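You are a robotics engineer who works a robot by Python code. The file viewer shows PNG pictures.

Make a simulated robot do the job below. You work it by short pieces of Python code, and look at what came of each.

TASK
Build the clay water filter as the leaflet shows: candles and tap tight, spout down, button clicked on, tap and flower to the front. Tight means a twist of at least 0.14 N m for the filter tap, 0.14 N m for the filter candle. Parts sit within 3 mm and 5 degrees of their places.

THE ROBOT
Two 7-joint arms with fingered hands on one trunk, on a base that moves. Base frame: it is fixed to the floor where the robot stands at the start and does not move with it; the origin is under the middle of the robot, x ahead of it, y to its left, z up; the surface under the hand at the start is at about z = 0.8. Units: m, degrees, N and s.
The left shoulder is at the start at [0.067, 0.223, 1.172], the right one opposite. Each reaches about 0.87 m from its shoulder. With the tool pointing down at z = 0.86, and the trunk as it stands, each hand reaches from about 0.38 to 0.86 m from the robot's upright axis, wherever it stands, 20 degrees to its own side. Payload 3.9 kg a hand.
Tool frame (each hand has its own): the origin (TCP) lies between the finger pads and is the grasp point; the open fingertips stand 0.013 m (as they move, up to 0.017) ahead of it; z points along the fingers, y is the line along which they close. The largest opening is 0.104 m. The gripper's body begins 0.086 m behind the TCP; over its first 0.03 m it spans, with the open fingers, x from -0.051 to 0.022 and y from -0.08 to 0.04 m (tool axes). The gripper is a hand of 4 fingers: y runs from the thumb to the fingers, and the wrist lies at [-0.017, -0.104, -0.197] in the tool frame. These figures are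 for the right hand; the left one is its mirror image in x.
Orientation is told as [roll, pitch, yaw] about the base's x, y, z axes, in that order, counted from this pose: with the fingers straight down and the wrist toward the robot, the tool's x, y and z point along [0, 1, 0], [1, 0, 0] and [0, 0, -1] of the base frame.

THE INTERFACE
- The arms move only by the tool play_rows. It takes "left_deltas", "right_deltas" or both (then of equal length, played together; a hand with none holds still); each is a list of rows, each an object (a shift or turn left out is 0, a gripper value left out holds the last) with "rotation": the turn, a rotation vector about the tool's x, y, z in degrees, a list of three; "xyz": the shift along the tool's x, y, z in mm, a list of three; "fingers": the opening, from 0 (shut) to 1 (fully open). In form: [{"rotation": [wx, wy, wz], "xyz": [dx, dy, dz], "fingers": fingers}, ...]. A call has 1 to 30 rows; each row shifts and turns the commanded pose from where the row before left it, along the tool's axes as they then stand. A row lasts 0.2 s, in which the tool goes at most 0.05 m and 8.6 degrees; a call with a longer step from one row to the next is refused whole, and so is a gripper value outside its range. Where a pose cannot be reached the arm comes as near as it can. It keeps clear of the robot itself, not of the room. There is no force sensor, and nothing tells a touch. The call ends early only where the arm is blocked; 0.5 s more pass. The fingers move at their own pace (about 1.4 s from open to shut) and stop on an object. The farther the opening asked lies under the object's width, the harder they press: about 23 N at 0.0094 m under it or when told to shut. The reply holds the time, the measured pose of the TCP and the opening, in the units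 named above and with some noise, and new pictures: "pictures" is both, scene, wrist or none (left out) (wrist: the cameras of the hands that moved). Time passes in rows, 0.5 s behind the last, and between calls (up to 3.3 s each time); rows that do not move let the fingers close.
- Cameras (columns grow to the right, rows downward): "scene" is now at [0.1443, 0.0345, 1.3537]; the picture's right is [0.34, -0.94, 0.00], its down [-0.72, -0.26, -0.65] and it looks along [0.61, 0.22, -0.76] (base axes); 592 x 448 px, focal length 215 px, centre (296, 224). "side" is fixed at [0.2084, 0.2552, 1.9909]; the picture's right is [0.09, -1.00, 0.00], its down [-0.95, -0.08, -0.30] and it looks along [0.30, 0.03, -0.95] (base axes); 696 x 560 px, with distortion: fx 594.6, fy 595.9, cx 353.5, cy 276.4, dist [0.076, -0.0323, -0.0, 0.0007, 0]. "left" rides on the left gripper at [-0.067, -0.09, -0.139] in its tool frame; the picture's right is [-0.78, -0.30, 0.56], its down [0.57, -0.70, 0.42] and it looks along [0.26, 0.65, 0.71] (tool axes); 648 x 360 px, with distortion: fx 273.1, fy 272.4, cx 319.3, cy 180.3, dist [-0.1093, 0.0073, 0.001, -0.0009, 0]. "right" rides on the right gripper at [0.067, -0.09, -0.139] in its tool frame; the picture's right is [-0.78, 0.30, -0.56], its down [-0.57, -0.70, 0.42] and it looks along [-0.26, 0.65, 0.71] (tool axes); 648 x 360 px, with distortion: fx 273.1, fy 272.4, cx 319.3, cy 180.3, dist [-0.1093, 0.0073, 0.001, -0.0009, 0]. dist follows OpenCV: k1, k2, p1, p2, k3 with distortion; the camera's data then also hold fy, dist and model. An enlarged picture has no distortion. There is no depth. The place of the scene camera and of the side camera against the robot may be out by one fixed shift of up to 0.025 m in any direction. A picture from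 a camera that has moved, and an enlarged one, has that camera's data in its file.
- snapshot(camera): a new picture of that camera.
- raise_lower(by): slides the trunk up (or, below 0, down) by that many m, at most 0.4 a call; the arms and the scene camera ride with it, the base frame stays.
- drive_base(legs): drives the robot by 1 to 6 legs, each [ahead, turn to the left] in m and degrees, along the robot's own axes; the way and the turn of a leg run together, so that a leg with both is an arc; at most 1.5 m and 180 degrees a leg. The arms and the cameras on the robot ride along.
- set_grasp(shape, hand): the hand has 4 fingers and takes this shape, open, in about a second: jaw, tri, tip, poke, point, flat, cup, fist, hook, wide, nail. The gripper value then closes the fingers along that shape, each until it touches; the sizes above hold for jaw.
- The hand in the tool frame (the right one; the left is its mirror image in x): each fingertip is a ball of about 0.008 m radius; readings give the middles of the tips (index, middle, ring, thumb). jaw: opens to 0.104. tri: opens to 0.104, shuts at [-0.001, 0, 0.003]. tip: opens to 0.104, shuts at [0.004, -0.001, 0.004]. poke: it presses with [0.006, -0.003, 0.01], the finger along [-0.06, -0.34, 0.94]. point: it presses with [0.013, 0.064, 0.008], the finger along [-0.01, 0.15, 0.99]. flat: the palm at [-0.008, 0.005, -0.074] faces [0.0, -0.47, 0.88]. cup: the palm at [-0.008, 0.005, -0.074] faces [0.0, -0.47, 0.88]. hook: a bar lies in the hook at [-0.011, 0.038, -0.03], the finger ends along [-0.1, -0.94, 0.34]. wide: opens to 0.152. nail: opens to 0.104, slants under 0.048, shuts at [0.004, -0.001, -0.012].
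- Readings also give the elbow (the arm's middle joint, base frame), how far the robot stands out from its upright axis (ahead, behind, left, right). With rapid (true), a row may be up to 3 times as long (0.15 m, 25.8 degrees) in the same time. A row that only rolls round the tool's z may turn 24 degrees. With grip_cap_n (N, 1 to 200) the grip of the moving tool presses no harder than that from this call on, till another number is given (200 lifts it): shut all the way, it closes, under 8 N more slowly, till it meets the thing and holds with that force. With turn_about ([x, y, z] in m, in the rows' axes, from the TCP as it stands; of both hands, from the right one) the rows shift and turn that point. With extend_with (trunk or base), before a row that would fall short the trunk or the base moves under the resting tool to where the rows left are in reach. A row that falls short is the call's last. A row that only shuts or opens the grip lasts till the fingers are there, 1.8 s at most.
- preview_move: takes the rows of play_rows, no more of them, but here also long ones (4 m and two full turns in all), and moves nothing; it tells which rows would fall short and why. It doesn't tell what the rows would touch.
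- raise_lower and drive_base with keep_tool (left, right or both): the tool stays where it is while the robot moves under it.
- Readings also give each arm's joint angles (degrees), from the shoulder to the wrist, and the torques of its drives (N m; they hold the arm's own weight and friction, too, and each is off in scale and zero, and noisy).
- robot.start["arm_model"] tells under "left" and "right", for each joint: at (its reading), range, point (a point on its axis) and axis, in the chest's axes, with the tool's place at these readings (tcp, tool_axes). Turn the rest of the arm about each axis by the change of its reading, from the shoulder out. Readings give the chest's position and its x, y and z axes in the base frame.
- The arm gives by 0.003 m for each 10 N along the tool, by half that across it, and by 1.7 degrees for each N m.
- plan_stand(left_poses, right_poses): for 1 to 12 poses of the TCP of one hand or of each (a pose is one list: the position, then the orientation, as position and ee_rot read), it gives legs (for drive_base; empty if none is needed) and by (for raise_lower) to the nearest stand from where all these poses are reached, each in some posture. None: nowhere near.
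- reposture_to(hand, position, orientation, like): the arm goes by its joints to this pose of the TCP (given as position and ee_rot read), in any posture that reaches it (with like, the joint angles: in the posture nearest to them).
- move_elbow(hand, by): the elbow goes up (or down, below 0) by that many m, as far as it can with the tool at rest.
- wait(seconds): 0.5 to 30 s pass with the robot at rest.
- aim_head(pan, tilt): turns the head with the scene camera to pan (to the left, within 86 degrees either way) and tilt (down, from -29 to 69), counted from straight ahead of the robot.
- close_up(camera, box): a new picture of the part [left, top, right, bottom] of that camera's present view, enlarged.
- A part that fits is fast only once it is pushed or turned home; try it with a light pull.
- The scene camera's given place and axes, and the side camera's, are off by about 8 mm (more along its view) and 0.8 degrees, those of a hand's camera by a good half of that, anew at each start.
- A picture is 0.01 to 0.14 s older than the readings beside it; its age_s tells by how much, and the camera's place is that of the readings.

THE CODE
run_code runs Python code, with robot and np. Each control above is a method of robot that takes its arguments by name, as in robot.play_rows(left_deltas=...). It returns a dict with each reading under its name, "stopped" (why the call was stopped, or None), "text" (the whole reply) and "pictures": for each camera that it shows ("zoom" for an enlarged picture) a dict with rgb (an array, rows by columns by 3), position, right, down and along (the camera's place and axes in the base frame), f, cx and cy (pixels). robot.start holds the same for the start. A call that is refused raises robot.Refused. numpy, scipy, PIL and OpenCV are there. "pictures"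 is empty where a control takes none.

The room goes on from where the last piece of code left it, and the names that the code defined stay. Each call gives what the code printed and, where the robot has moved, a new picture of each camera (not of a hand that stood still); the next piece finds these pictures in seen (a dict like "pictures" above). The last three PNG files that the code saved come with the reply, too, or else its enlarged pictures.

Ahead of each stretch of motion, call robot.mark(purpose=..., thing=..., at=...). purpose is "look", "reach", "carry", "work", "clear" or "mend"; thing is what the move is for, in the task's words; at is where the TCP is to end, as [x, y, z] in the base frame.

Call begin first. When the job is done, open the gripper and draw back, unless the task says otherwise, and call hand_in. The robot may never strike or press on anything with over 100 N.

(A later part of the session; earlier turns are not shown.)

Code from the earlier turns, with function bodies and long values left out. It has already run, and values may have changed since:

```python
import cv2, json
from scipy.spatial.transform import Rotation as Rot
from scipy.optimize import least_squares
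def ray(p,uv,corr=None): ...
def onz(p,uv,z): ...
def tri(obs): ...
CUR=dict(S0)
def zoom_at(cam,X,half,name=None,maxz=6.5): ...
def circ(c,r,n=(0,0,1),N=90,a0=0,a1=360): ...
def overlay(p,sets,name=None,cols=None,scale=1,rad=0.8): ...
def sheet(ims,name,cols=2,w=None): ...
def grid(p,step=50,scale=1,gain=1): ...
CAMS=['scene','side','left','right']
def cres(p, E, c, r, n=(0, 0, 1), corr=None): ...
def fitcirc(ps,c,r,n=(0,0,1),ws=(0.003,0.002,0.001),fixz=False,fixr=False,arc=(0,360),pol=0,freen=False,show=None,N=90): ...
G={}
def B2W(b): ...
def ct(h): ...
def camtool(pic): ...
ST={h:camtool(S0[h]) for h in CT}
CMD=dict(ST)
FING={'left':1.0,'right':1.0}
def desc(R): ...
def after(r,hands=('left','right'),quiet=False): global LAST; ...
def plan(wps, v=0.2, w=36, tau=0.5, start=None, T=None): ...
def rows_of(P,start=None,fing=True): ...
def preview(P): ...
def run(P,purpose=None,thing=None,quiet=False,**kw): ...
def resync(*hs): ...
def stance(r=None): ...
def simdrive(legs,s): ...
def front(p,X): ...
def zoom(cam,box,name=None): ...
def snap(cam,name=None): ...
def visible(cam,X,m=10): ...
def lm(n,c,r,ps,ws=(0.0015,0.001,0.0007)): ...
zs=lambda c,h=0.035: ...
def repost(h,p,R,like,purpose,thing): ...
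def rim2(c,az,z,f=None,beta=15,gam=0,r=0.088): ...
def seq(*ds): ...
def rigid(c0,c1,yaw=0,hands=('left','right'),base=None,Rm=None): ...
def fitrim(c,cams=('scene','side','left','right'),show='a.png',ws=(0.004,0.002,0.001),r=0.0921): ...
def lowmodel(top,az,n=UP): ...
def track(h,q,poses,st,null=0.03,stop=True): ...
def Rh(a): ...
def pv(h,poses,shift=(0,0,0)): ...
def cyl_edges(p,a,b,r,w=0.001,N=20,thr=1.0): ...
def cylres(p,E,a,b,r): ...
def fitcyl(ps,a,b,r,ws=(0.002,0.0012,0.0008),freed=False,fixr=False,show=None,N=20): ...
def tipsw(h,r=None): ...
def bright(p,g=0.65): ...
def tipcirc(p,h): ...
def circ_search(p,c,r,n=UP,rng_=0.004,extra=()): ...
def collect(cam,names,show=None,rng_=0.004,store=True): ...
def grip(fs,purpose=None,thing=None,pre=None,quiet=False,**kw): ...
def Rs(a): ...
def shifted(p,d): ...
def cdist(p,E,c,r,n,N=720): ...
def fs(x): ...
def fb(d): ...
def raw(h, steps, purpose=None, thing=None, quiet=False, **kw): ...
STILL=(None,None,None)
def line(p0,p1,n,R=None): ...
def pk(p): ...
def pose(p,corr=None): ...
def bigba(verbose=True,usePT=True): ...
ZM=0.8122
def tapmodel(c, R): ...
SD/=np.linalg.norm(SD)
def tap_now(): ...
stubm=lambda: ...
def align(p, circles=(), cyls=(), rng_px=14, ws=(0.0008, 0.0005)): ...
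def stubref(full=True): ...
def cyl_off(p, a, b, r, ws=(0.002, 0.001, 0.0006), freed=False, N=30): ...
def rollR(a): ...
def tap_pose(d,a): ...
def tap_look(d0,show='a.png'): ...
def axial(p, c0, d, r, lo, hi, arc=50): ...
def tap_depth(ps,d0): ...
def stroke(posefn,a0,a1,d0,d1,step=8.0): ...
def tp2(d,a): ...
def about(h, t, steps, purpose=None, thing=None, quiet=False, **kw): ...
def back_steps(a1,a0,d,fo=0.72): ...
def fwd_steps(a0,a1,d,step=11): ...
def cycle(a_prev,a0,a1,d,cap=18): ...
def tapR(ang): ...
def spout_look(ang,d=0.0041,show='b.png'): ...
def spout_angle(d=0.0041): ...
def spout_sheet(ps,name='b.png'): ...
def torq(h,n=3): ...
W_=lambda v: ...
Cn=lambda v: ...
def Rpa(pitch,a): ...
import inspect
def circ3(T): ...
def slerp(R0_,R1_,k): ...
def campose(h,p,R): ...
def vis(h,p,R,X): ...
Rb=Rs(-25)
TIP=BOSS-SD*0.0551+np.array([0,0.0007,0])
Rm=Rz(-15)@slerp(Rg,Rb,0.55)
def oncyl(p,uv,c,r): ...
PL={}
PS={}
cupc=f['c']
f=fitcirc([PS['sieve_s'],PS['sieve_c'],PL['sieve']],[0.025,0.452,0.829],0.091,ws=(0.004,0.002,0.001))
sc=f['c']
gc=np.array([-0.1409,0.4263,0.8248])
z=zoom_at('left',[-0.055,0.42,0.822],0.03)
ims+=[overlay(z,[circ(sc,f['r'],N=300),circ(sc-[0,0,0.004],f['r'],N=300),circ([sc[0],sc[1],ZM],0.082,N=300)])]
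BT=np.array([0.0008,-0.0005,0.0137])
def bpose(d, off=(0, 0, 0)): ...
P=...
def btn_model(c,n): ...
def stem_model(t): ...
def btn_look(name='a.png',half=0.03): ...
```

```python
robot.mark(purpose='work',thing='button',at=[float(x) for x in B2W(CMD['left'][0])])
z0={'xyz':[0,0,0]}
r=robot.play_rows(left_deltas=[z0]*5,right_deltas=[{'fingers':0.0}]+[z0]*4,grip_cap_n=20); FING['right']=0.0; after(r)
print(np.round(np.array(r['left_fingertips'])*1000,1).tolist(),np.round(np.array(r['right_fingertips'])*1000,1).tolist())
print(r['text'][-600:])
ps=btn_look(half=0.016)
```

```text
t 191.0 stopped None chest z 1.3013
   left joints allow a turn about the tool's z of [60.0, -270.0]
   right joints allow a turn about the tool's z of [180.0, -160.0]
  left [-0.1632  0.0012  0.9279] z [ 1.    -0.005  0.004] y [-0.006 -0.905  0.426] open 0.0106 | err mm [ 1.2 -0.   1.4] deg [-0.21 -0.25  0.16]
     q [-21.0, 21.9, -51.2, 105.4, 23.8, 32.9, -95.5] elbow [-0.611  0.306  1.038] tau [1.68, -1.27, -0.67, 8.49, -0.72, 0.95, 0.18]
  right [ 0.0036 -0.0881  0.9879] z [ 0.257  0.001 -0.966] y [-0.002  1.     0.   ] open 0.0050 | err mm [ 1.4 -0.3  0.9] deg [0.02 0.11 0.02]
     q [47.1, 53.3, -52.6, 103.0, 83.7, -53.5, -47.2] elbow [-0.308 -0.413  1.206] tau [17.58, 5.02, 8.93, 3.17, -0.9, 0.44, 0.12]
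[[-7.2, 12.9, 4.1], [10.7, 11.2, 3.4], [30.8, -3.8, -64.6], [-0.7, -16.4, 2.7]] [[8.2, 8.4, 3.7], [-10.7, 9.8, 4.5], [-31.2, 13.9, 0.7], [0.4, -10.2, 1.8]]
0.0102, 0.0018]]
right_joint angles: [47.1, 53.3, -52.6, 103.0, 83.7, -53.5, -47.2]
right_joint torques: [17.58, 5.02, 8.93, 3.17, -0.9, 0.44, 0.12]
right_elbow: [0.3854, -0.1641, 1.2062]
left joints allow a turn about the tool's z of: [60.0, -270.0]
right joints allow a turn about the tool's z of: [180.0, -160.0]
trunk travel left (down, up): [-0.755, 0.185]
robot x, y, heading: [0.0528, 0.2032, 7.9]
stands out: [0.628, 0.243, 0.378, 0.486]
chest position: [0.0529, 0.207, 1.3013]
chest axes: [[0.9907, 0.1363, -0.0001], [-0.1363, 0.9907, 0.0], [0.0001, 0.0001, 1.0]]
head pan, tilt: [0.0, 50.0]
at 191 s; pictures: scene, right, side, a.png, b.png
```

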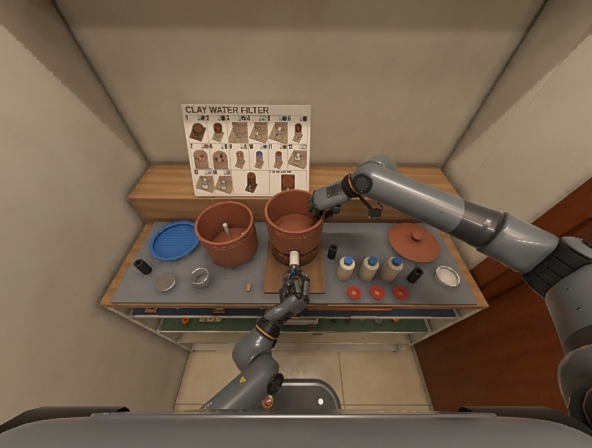

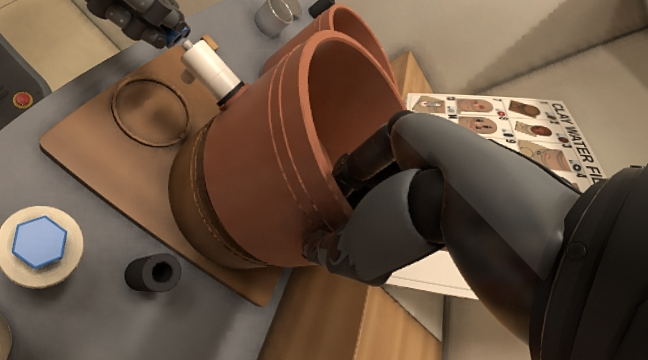

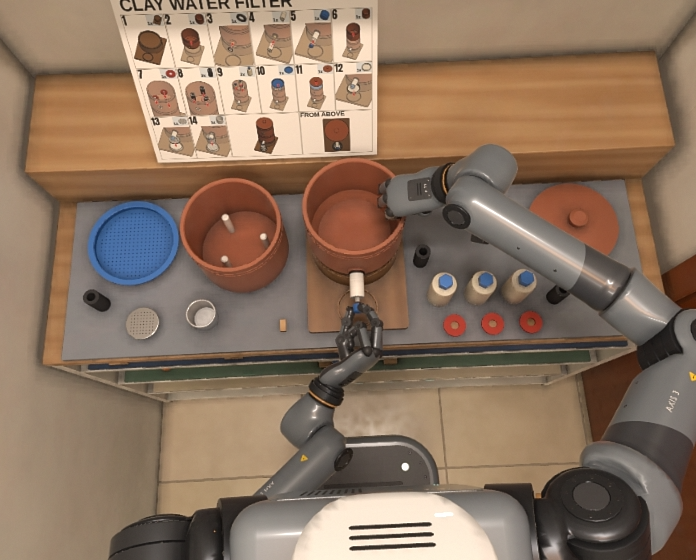

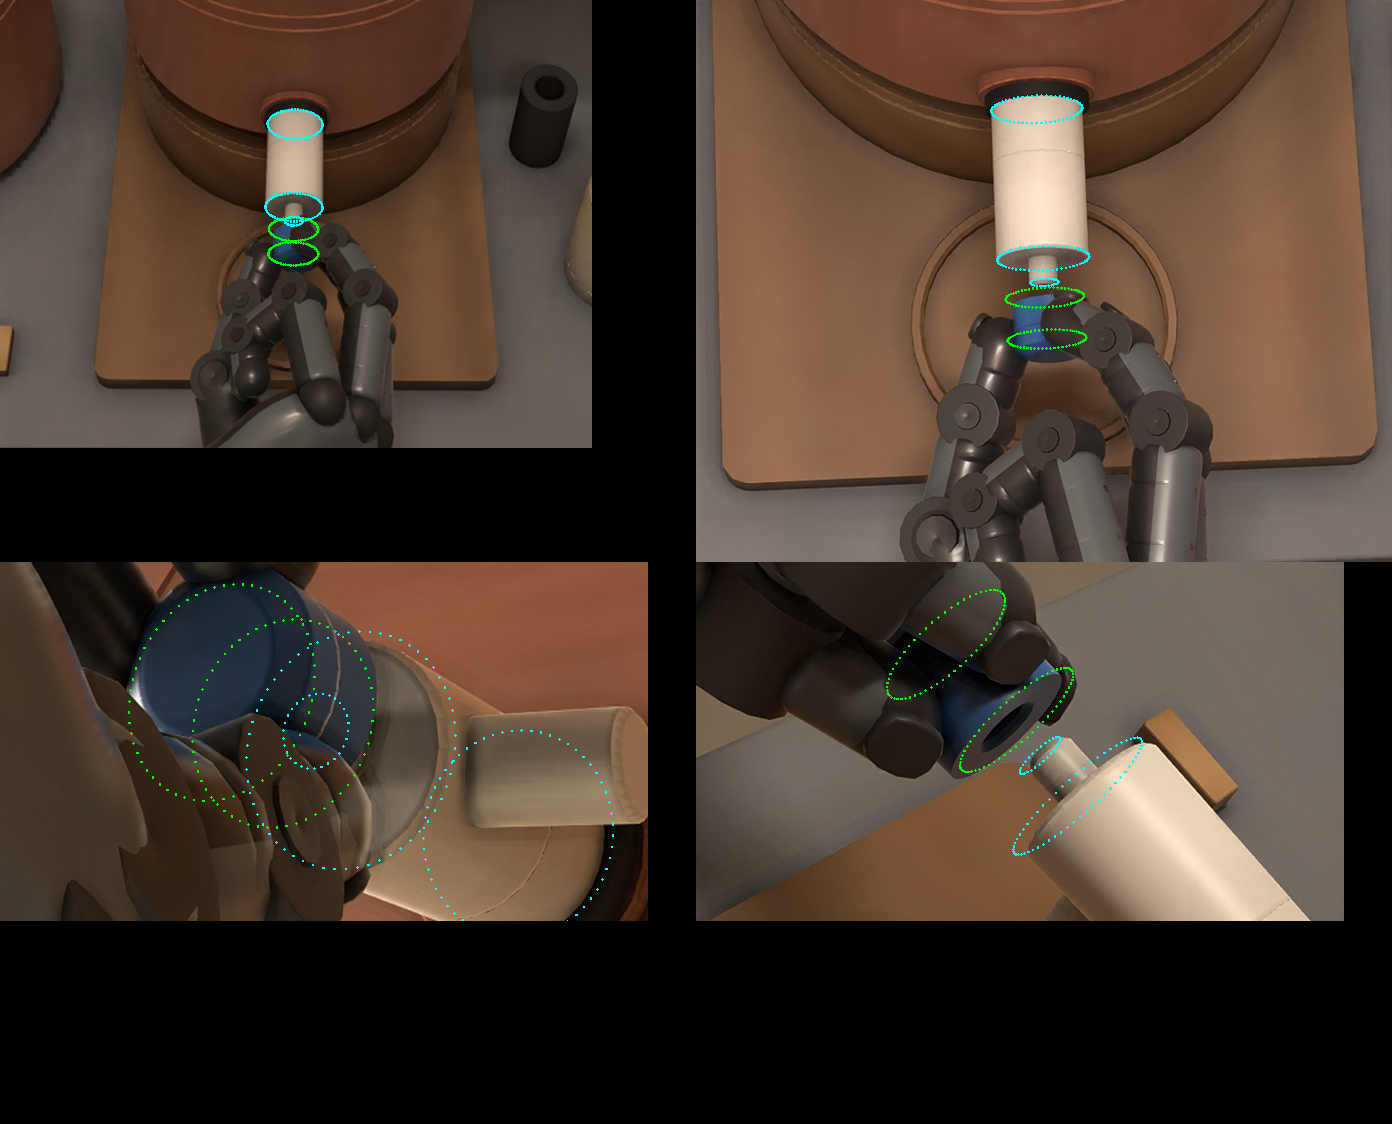

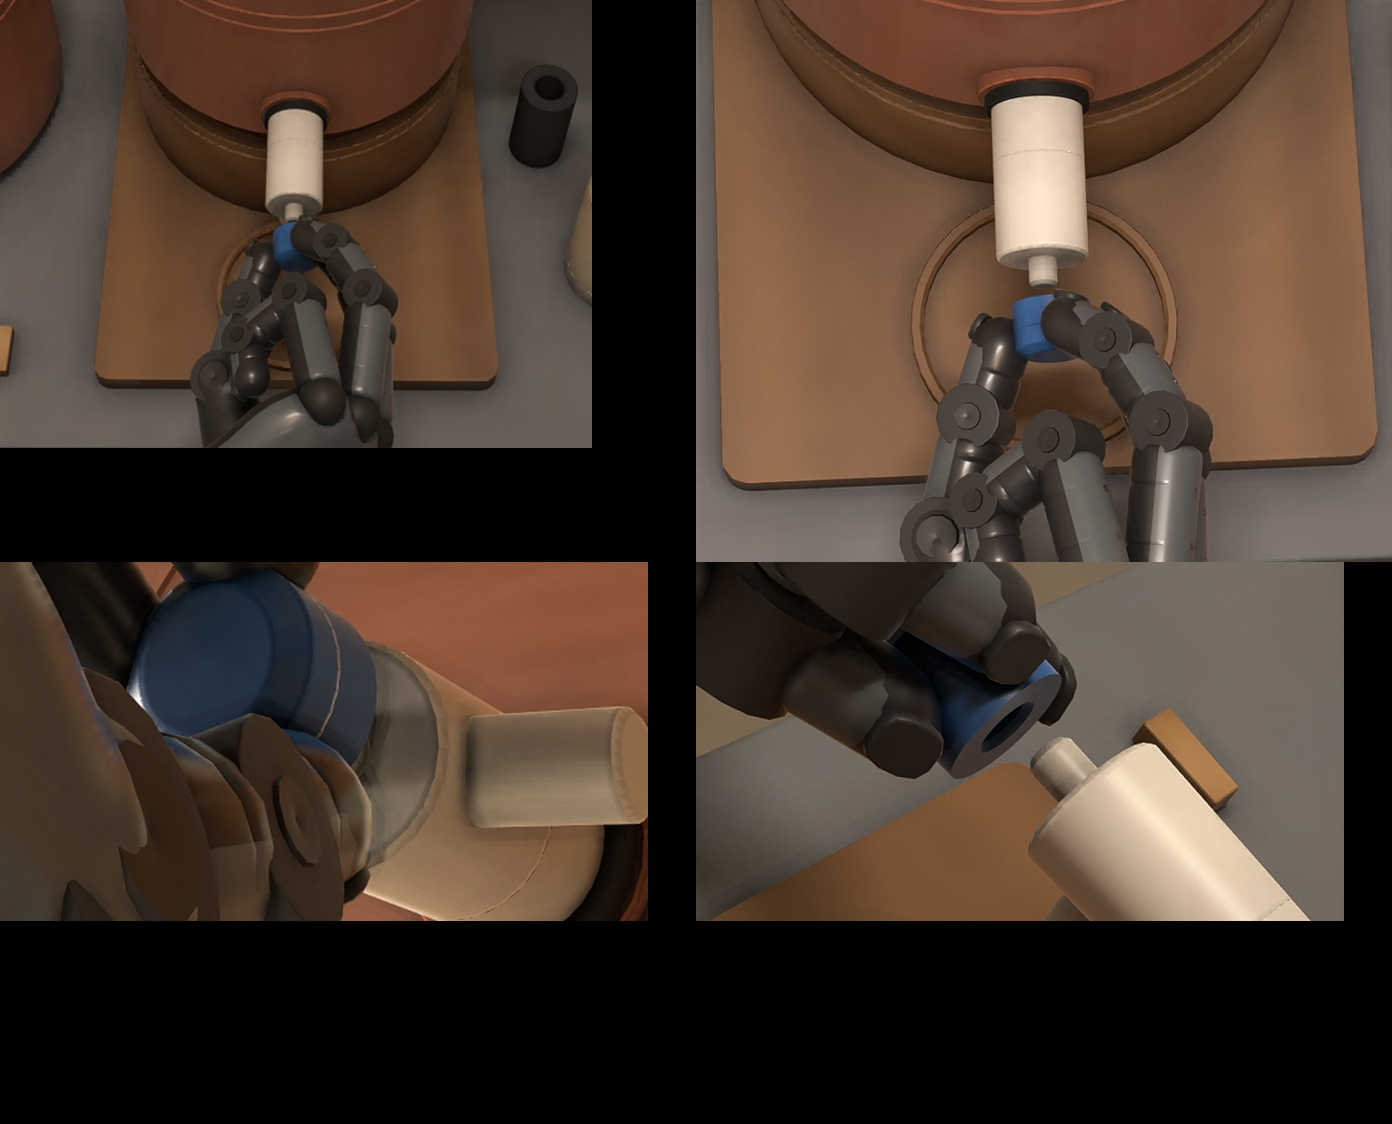

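```python
zs=zoom_at('side',TIP-SD*0.004,0.012,maxz=14); zc=zoom_at('scene',TIP-SD*0.004,0.012,maxz=16); zr=zoom_at('right',TIP-SD*0.004,0.012,maxz=9); zl=zoom_at('left',TIP-SD*0.01,0.018,maxz=7)
def gi(p,g=0.7):
    q=bright(p,g); return q
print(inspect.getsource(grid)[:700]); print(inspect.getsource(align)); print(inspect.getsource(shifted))
sheet([bright(p,0.7) for p in (zs,zc,zr,zl)],'a.png')
```

```text
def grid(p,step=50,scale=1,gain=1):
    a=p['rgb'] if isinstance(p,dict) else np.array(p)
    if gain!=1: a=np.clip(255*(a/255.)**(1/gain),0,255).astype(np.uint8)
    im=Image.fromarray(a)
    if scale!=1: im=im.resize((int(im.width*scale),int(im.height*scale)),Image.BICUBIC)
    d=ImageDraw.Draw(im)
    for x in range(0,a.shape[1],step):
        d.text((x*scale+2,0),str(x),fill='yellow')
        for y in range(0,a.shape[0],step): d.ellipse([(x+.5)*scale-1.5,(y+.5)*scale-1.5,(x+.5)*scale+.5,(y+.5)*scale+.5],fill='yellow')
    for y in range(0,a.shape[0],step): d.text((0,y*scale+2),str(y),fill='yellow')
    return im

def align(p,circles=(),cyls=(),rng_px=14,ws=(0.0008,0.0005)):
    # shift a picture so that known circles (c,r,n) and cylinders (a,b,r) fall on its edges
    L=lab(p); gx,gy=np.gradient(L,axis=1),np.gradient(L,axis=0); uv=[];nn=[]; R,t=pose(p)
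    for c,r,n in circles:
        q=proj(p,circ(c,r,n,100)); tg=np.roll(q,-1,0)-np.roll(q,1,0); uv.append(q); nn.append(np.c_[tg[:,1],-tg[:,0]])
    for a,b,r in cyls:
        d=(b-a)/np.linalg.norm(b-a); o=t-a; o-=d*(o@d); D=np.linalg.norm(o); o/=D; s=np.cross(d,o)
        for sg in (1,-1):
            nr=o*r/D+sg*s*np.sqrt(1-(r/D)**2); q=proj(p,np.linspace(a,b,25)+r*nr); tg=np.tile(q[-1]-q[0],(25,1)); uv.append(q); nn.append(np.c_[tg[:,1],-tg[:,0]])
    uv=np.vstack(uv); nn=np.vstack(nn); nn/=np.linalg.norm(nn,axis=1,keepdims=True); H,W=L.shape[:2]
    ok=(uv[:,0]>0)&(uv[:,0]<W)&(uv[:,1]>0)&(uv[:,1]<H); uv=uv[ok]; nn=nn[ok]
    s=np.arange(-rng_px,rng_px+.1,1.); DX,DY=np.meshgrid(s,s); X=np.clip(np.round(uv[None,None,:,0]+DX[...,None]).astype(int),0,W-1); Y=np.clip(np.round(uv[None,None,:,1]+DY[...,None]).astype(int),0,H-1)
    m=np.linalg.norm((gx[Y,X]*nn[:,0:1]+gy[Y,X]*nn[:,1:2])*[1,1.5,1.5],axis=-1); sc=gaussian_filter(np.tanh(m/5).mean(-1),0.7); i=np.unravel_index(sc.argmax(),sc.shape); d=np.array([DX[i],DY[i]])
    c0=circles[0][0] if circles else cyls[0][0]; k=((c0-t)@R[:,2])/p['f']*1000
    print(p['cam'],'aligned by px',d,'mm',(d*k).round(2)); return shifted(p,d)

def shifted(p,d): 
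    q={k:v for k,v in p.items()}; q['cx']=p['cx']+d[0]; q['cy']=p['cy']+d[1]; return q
at 191 s; pictures: a.png
```

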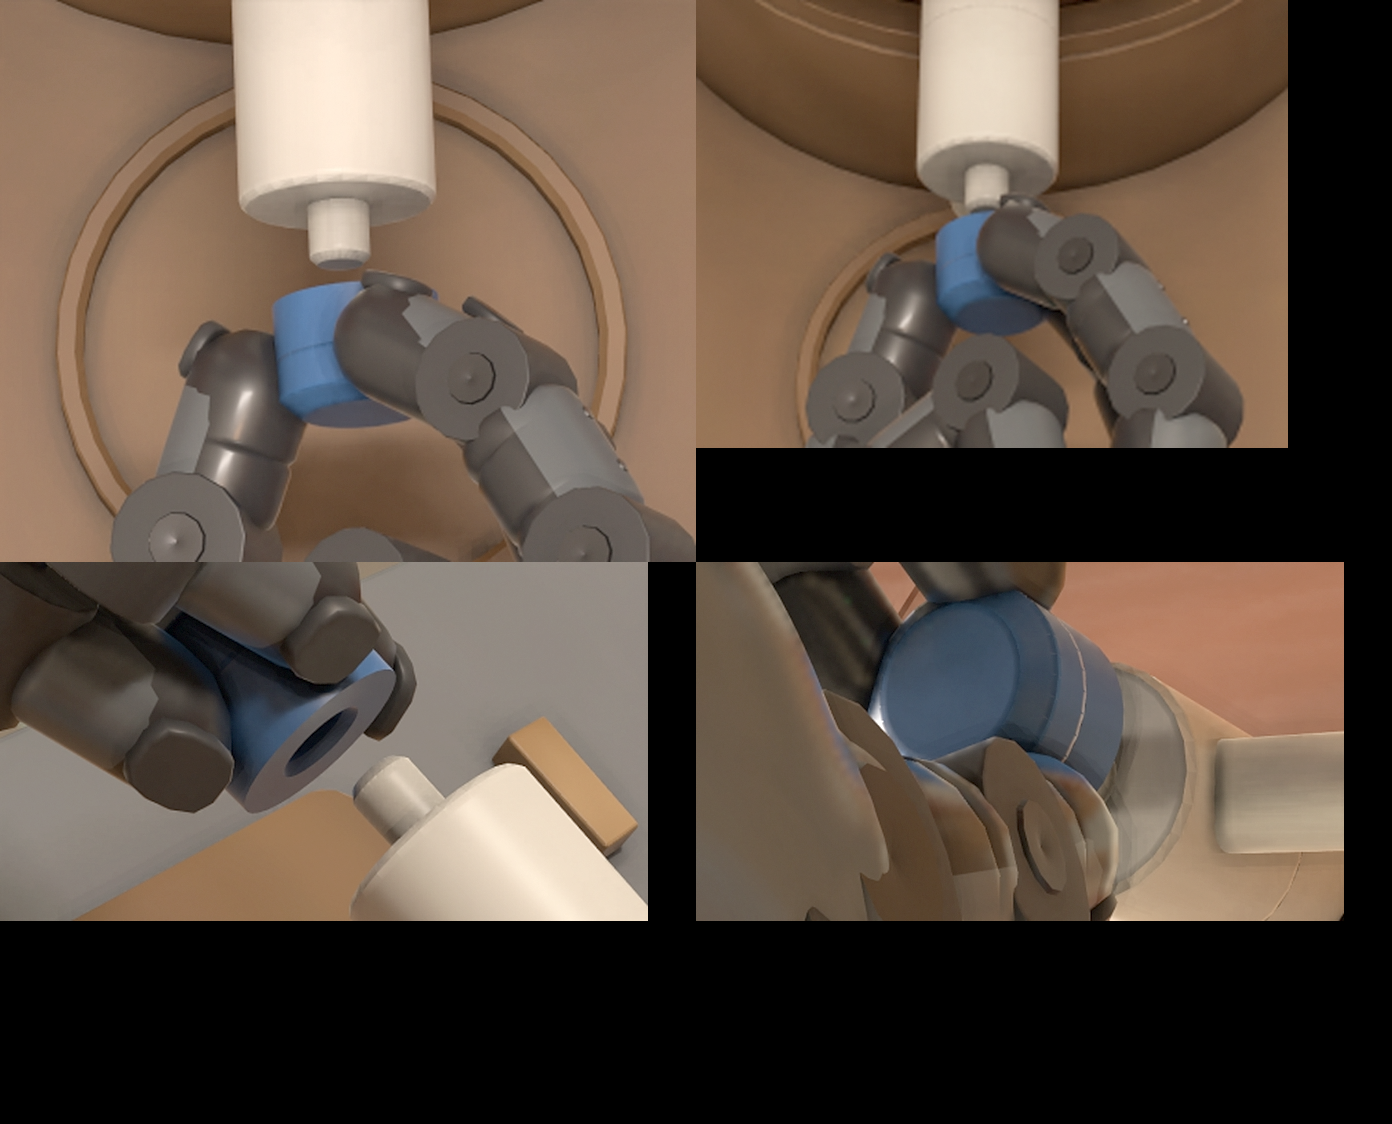

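```python
tc=[(TIP+SD*0.0005,TIP+SD*0.006,0.004),(TIP+SD*0.009,TIP+SD*0.030,0.013)]
tcs=[(TIP+SD*0.008,0.013,SD),(TIP+SD*0.0007,0.004,SD)]
A={k:align(p,circles=tcs,cyls=tc,rng_px=20) for k,p in dict(s=zs,c=zc,r=zr,l=zl).items()}
def raydist(p,uv,c,n):
    o,d=ray(p,np.array(uv,float)); w=np.cross(d,n); w/=np.linalg.norm(w,axis=1,keepdims=True); return np.abs((c-o)@w.T)
def planerad(p,uv,c,n):
    o,d=ray(p,np.array(uv,float)); t=((c-o)@n)/(d@n); X=o+d*t[:,None]; return np.linalg.norm(X-c,axis=1)
Eo=np.array([(247,246),(252,250),(280,243),(320,212),(360,172),(385,138),(395,112),(388,107),(350,121),(310,152),(275,192),(252,228)],float)
Ei=np.array([(286,212),(300,211),(325,193),(348,166),(357,149),(350,146),(325,158),(300,182)],float)
def un(x):
    c=TIP+x[:3]; n=SD+np.array([0,x[3],x[4]])*10; return c,n/np.linalg.norm(n),x[5],x[6]
def res(x):
    c,n,r,ri=un(x)
    return np.r_[cres(A['r'],Eo,c,r,n),cres(A['r'],Ei,c,ri,n),(raydist(A['s'],[(274,305),(277,350),(280,385)],c,n)-r)*7000,cres(A['s'],np.array([(290,293),(320,286),(350,283.)]),c,r,n),
      (raydist(A['c'],[(241,235),(241,270),(242,295)],c,n)-r)*5000,cres(A['c'],np.array([(255,217),(280,212.)]),c,r,n)]
s=least_squares(res,[-0.005,0,0,0,0,0.011,0.0043],x_scale=0.001); c,n,rb,ri=un(s.x); print((s.x*1000).round(2),n,np.round(s.fun,1))
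sheet([overlay(bright(p,0.7),[np.vstack([circ(c,rb,n,60),circ(c,ri,n,30),circ(c-n*0.012,rb,n,60),circ(c-n*0.014,rb-0.002,n,60)]),np.vstack([circ(*q,N=60) for q in tcs])]) for p in A.values()],'a.png')
```

```text
side aligned by px [-1.  4.] mm [-0.13  0.53]
scene aligned by px [-1.  1.] mm [-0.18  0.18]
right aligned by px [ 9. -6.] mm [ 1.01 -0.67]
left aligned by px [18. 20.] mm [1.93 2.15]
[-5.22 -1.83 -0.65  3.34  2.   10.79  5.2 ] [0.9995 0.0255 0.02  ] [ 0.1 -0.   0.  -0.1 -0.1 -0.   0.2 -0.   0.   0.1 -0.1 -0.1  0.   0.   0.  -0.   0.1 -0.1  0.1  0.1  0.3  0.7  0.4  0.  -0.1 -0.3 -0.7 -0.3 -0.9  0.5  0. ]
at 191 s; pictures: a.png
```

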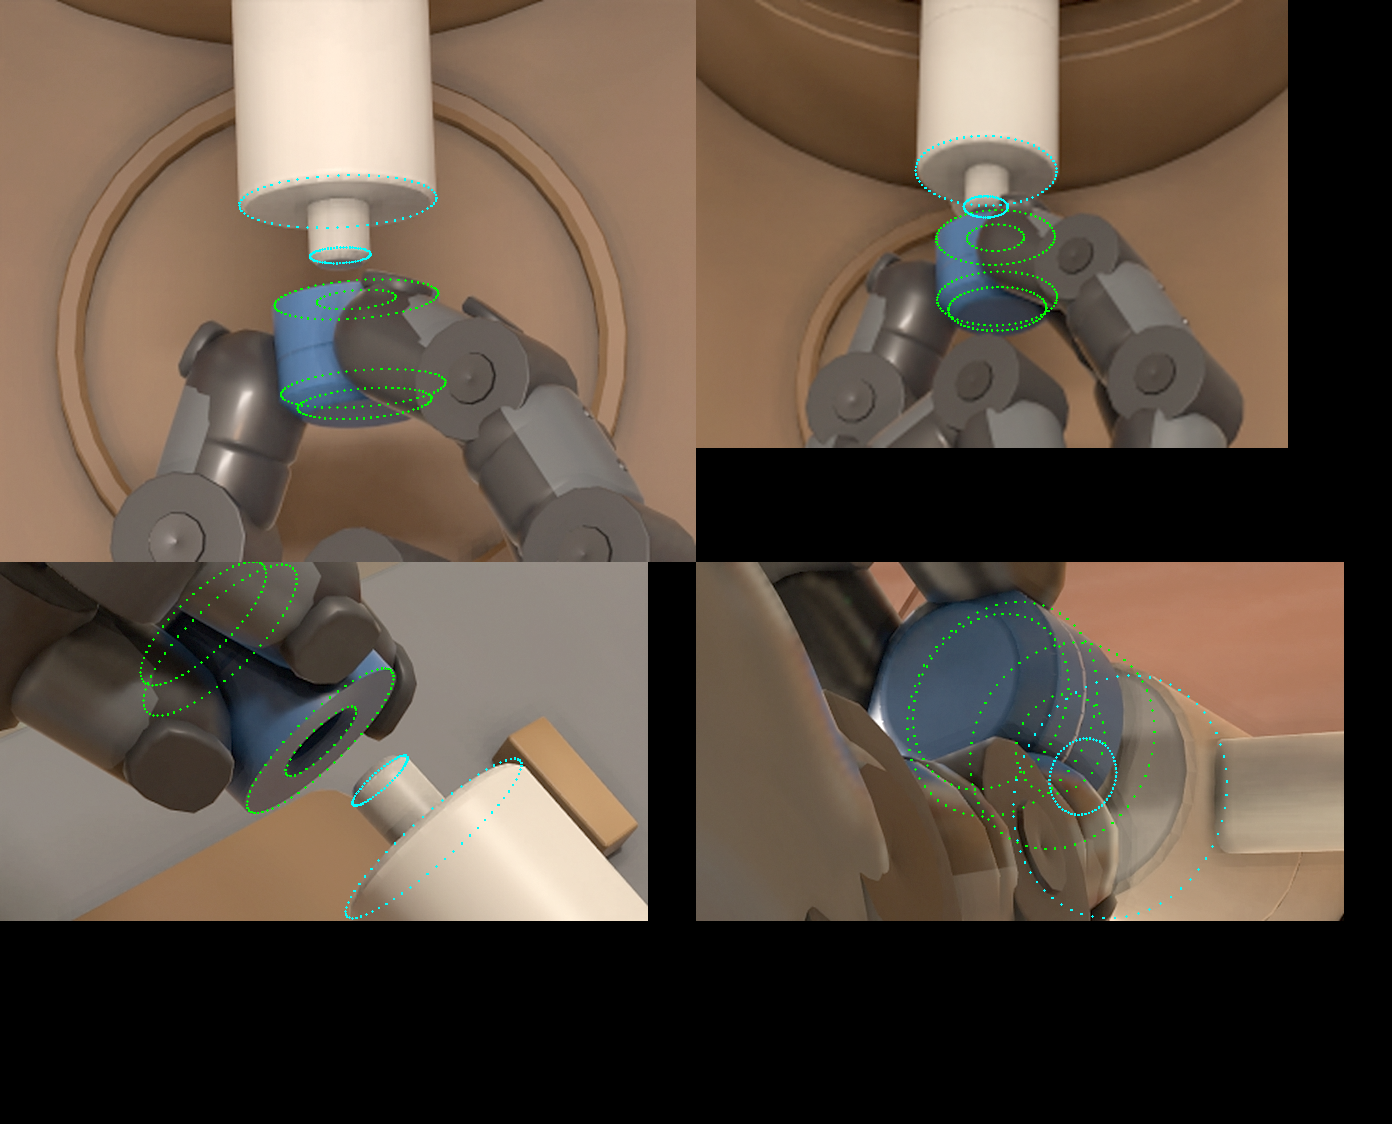

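```python
def rot_to(a,b):
    w=np.cross(a,b); s_=np.linalg.norm(w); return Rot.from_rotvec(w/s_*np.arcsin(s_)).as_matrix() if s_>1e-9 else np.eye(3)
BT=CMD['left'][1].T@(c-CMD['left'][0]); Rb=rot_to(n,SD/np.linalg.norm(SD))@CMD['left'][1]; print(BT)
pr_=CMD['right'][0]
P={'left':[(bpose(d,o),Rb,0.0) for d,o in ((-0.0045,(0,-0.0004,0)),(-0.003,(0,0,0)),(-0.001,(0,0,0)),(0.001,(0,0,0)),(0.002,(0,0,0)))],
   'right':[(pr_-[0,0,0.002*k],CMD['right'][1],0.0) for k in (0.3,0.6,0.9,1,1)]}
r=run(P,'work','button')
def btn_zoom(name='a.png'):
    global zs,zc,zr
    CUR['side']=snap('side')
    zs=zoom_at('side',TIP-SD*0.004,0.012,maxz=14); zc=zoom_at('scene',TIP-SD*0.004,0.012,maxz=16); zr=zoom_at('right',TIP-SD*0.0,0.012,maxz=9); zl=zoom_at('left',TIP-SD*0.0,0.018,maxz=7)
    sheet([bright(p,0.7) for p in (zs,zc,zr,zl)],name)
btn_zoom()
```

```text
[-0.0006  0.0009  0.0145]
t 192.4 stopped None chest z 1.3012
   left joints allow a turn about the tool's z of [70.0, -270.0]
   right joints allow a turn about the tool's z of [180.0, -160.0]
  left [-0.1578  0.0021  0.9281] z [ 0.999 -0.037 -0.019] y [-0.025 -0.905  0.426] open 0.0107 | err mm [-0.7 -1.5  0.6] deg [-0.17 -0.03  0.25]
     q [-19.7, 23.4, -50.7, 106.3, 24.3, 30.7, -93.1] elbow [-0.601  0.311  1.038] tau [1.87, -1.12, -0.11, 8.68, -0.68, 0.93, 0.15]
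  right [ 0.0022 -0.088   0.9876] z [ 0.26   0.002 -0.966] y [-0.002  1.     0.001] open 0.0049 | err mm [-0.  -0.3  2.6] deg [ 0.08 -0.04  0.02]
     q [47.0, 53.2, -52.6, 102.9, 83.6, -53.4, -47.2] elbow [-0.308 -0.413  1.206] tau [15.62, 4.78, 7.35, 3.28, -0.44, 0.15, 0.15]
at 192 s; pictures: scene, left, side, a.png
```

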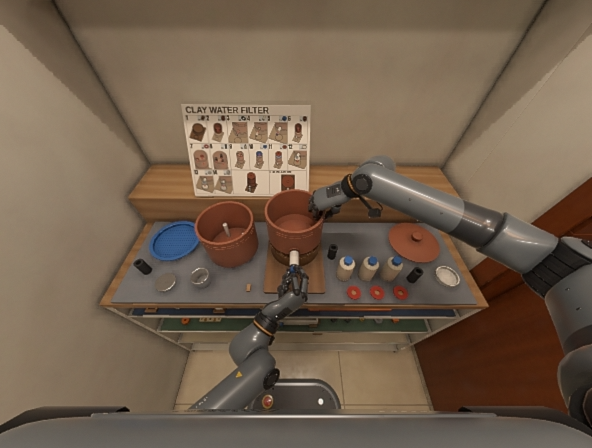

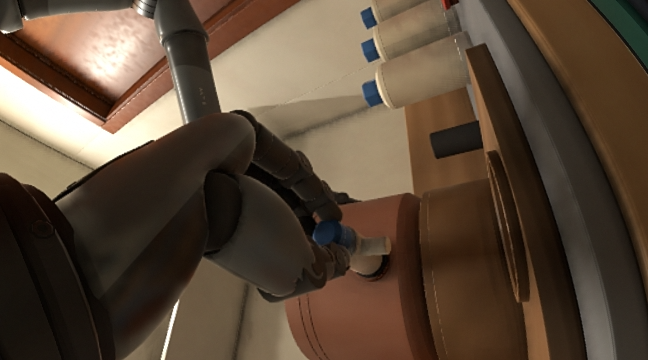

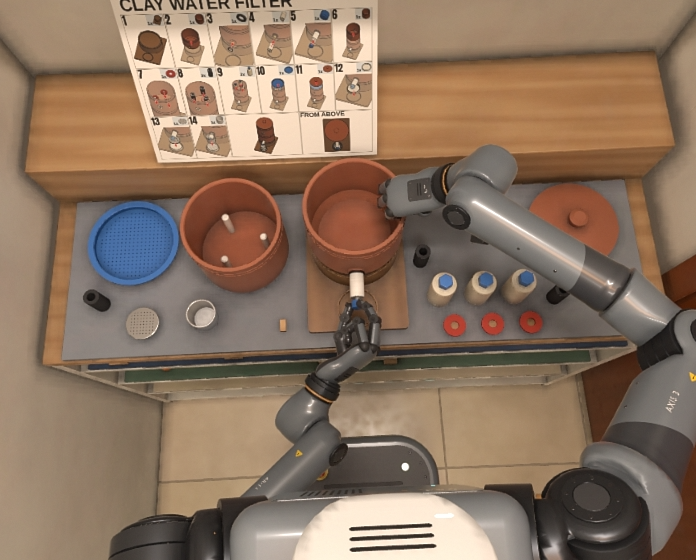

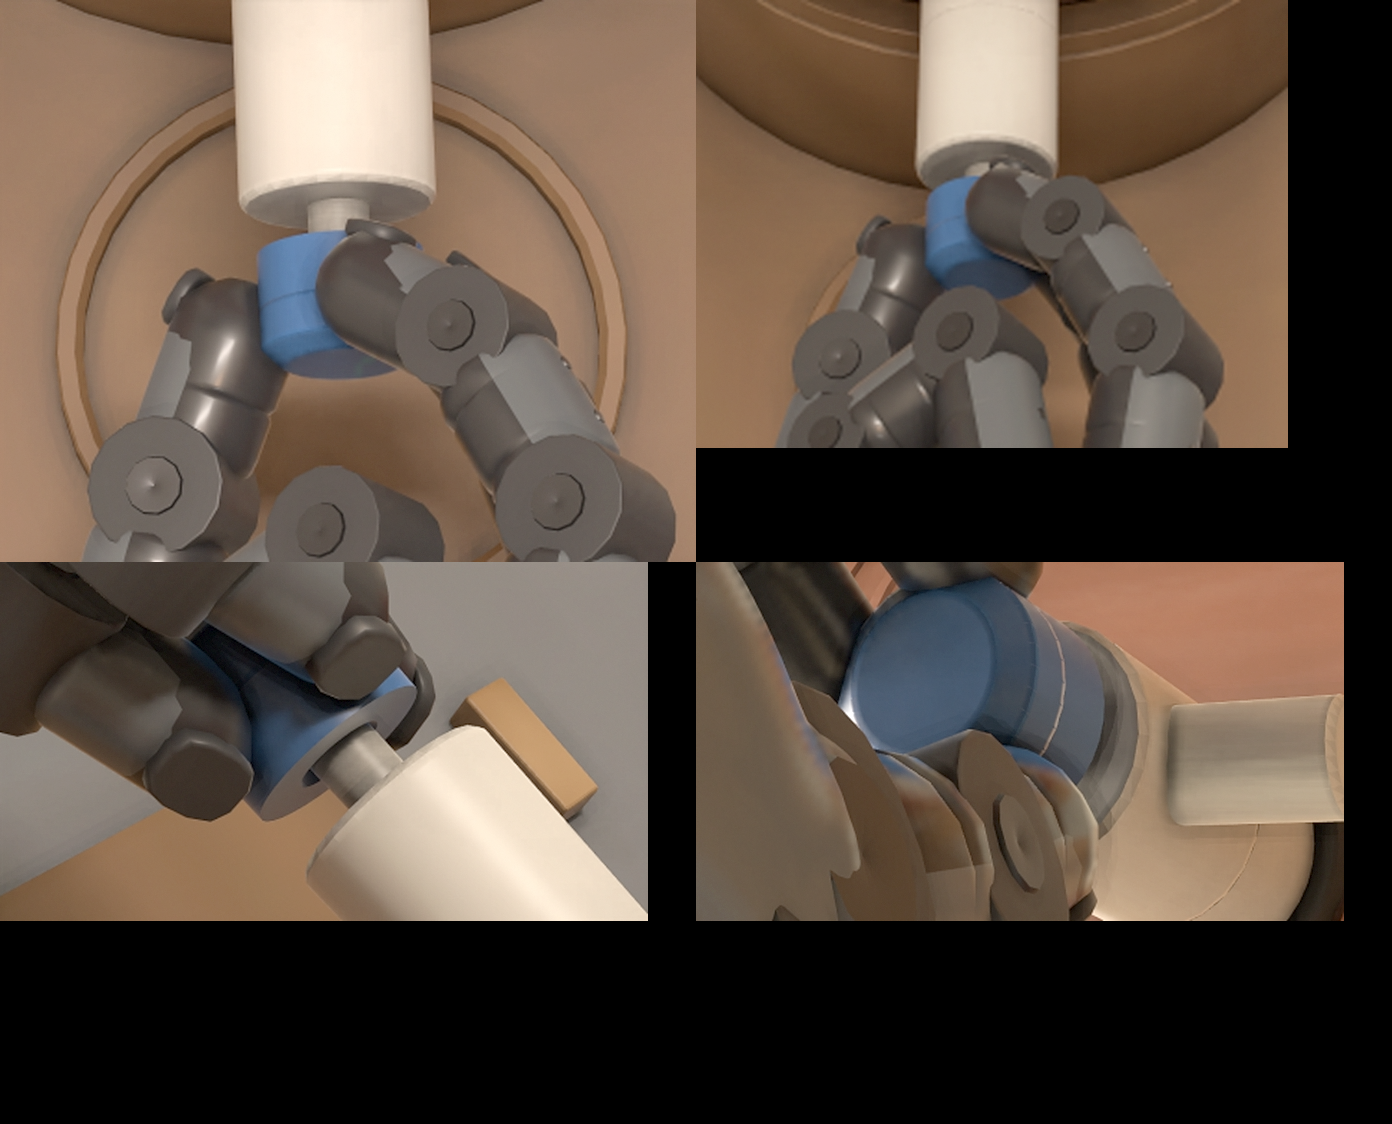

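```python
r=raw('left',[(bpose(d),Rb,None) for d in (0.003,0.0045,0.006,0.0075,0.0087,0.0095)],'work','button')
btn_zoom()
```

```text
t 193.9 stopped None chest z 1.3012
   left joints allow a turn about the tool's z of [80.0, -260.0]
  left [-0.1509  0.0024  0.9286] z [ 0.999 -0.039 -0.02 ] y [-0.027 -0.904  0.426] open 0.0107 | err mm [-1.2 -1.1  1.1] deg [-0.22  0.02  0.13]
     q [-18.8, 23.1, -50.3, 105.8, 24.5, 30.3, -92.7] elbow [-0.597  0.308  1.038] tau [2.81, -1.6, 1.23, 9.01, -0.62, 0.98, 0.13]
   tips [[-7.2, 12.9, 4.1], [10.7, 11.2, 3.4], [30.8, -3.8, -64.6], [1.2, -14.5, 2.6]]
at 194 s; pictures: scene, left, side, a.png
```

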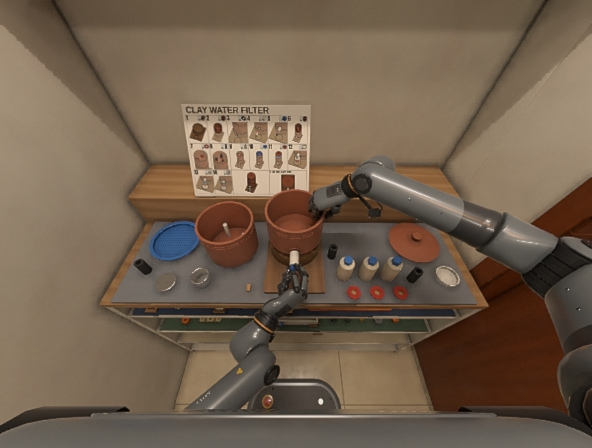

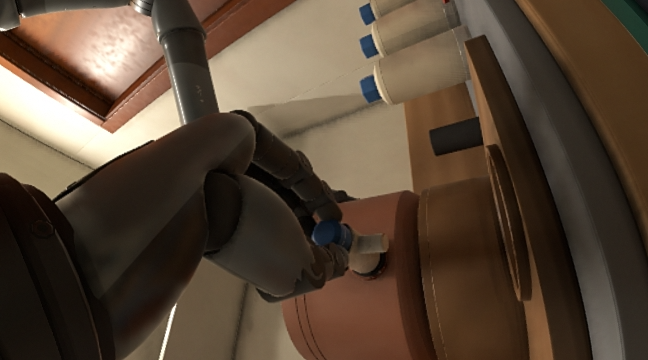

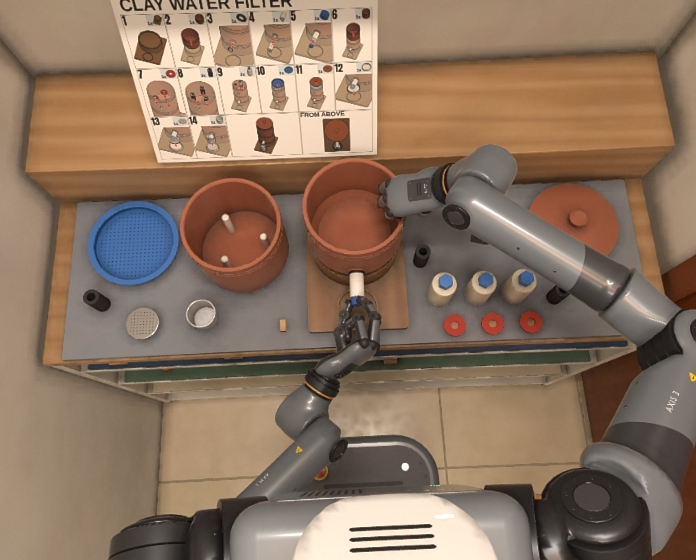

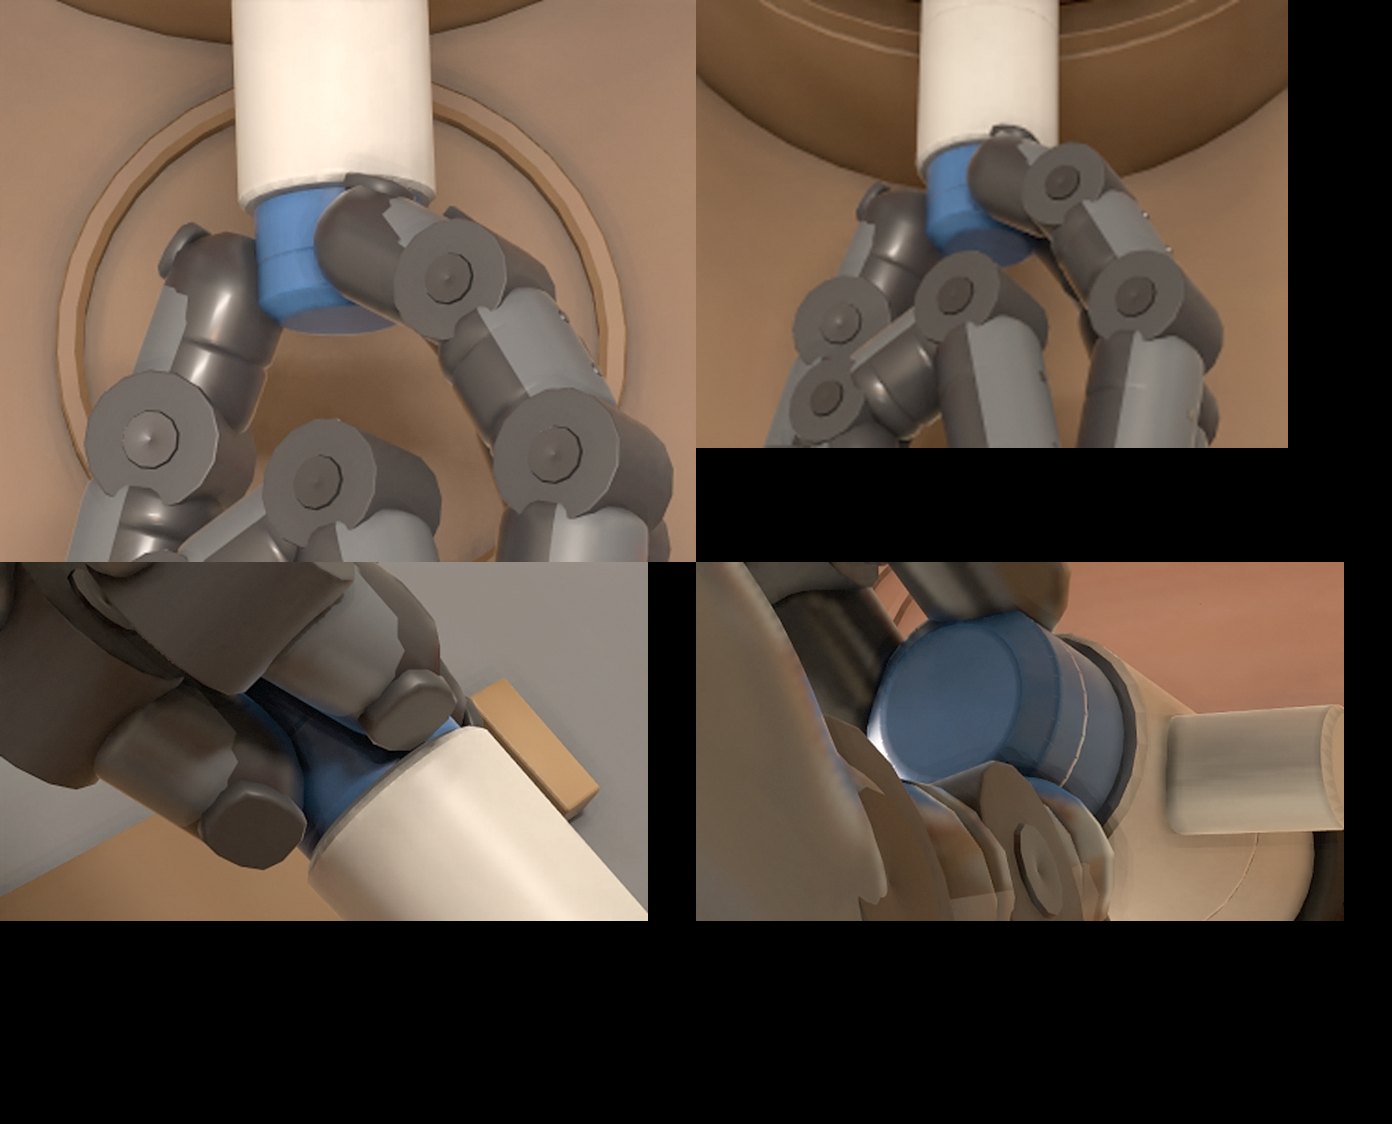

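```python
zs0=zs
r=raw('left',[(bpose(d),Rb,None) for d in (0.0105,0.0115,0.0125,0.013)]+[STILL],'work','button')
btn_zoom()
def bshift(p0,p1,box):
    l,t,r_,b=box; a=cv2.cvtColor(p0['rgb'],cv2.COLOR_RGB2GRAY).astype(np.float32); bb=cv2.cvtColor(p1['rgb'],cv2.COLOR_RGB2GRAY).astype(np.float32)
    m=40; T=a[t:b,l:r_]; I=bb[max(t-m,0):b+m,max(l-m,0):r_+m]; M=cv2.matchTemplate(I,T,cv2.TM_CCOEFF_NORMED); y,x=np.unravel_index(M.argmax(),M.shape)
    def sub(v): return 0.5*(v[0]-v[2])/(v[0]-2*v[1]+v[2])
    try: return round(x+max(l-m,0)-l+sub(M[y,x-1:x+2]),1),round(y+max(t-m,0)-t+sub(M[y-1:y+2,x]),1),round(float(M.max()),2)
    except Exception: return x+max(l-m,0)-l,y+max(t-m,0)-t,float(M.max())
print('button',bshift(zs0,zs,(262,240,312,335)),'tap',bshift(zs0,zs,(225,150,262,212)),'finger',bshift(zs0,zs,(410,230,500,330)),'ring',bshift(zs0,zs,(50,150,160,300)))
```

```text
t 195.0 stopped None chest z 1.3023
   left joints allow a turn about the tool's z of [80.0, -170.0]
  left [-0.1501  0.0028  0.9286] z [ 0.999 -0.038 -0.017] y [-0.027 -0.904  0.428] open 0.0113 | err mm [-3.9 -0.7  1.2] deg [-0.31 -0.14  0.19]
     q [-18.6, 22.9, -50.3, 105.4, 24.5, 30.4, -92.5] elbow [-0.597  0.314  1.036] tau [4.3, -1.62, 2.11, 8.25, -0.33, 0.59, 0.17]
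   tips [[-8.2, 13.0, 3.1], [10.7, 11.2, 3.4], [30.8, -3.8, -64.6], [1.6, -15.2, 2.8]]
button (np.float64(-0.4), np.float64(-2.7), 0.99) tap (np.float64(-0.9), np.float64(-2.2), 1.0) finger (np.float64(1.5), np.float64(-6.7), 0.97) ring (np.float64(-0.1), np.float64(-1.2), 0.99)
at 195 s; pictures: scene, side, a.png
```

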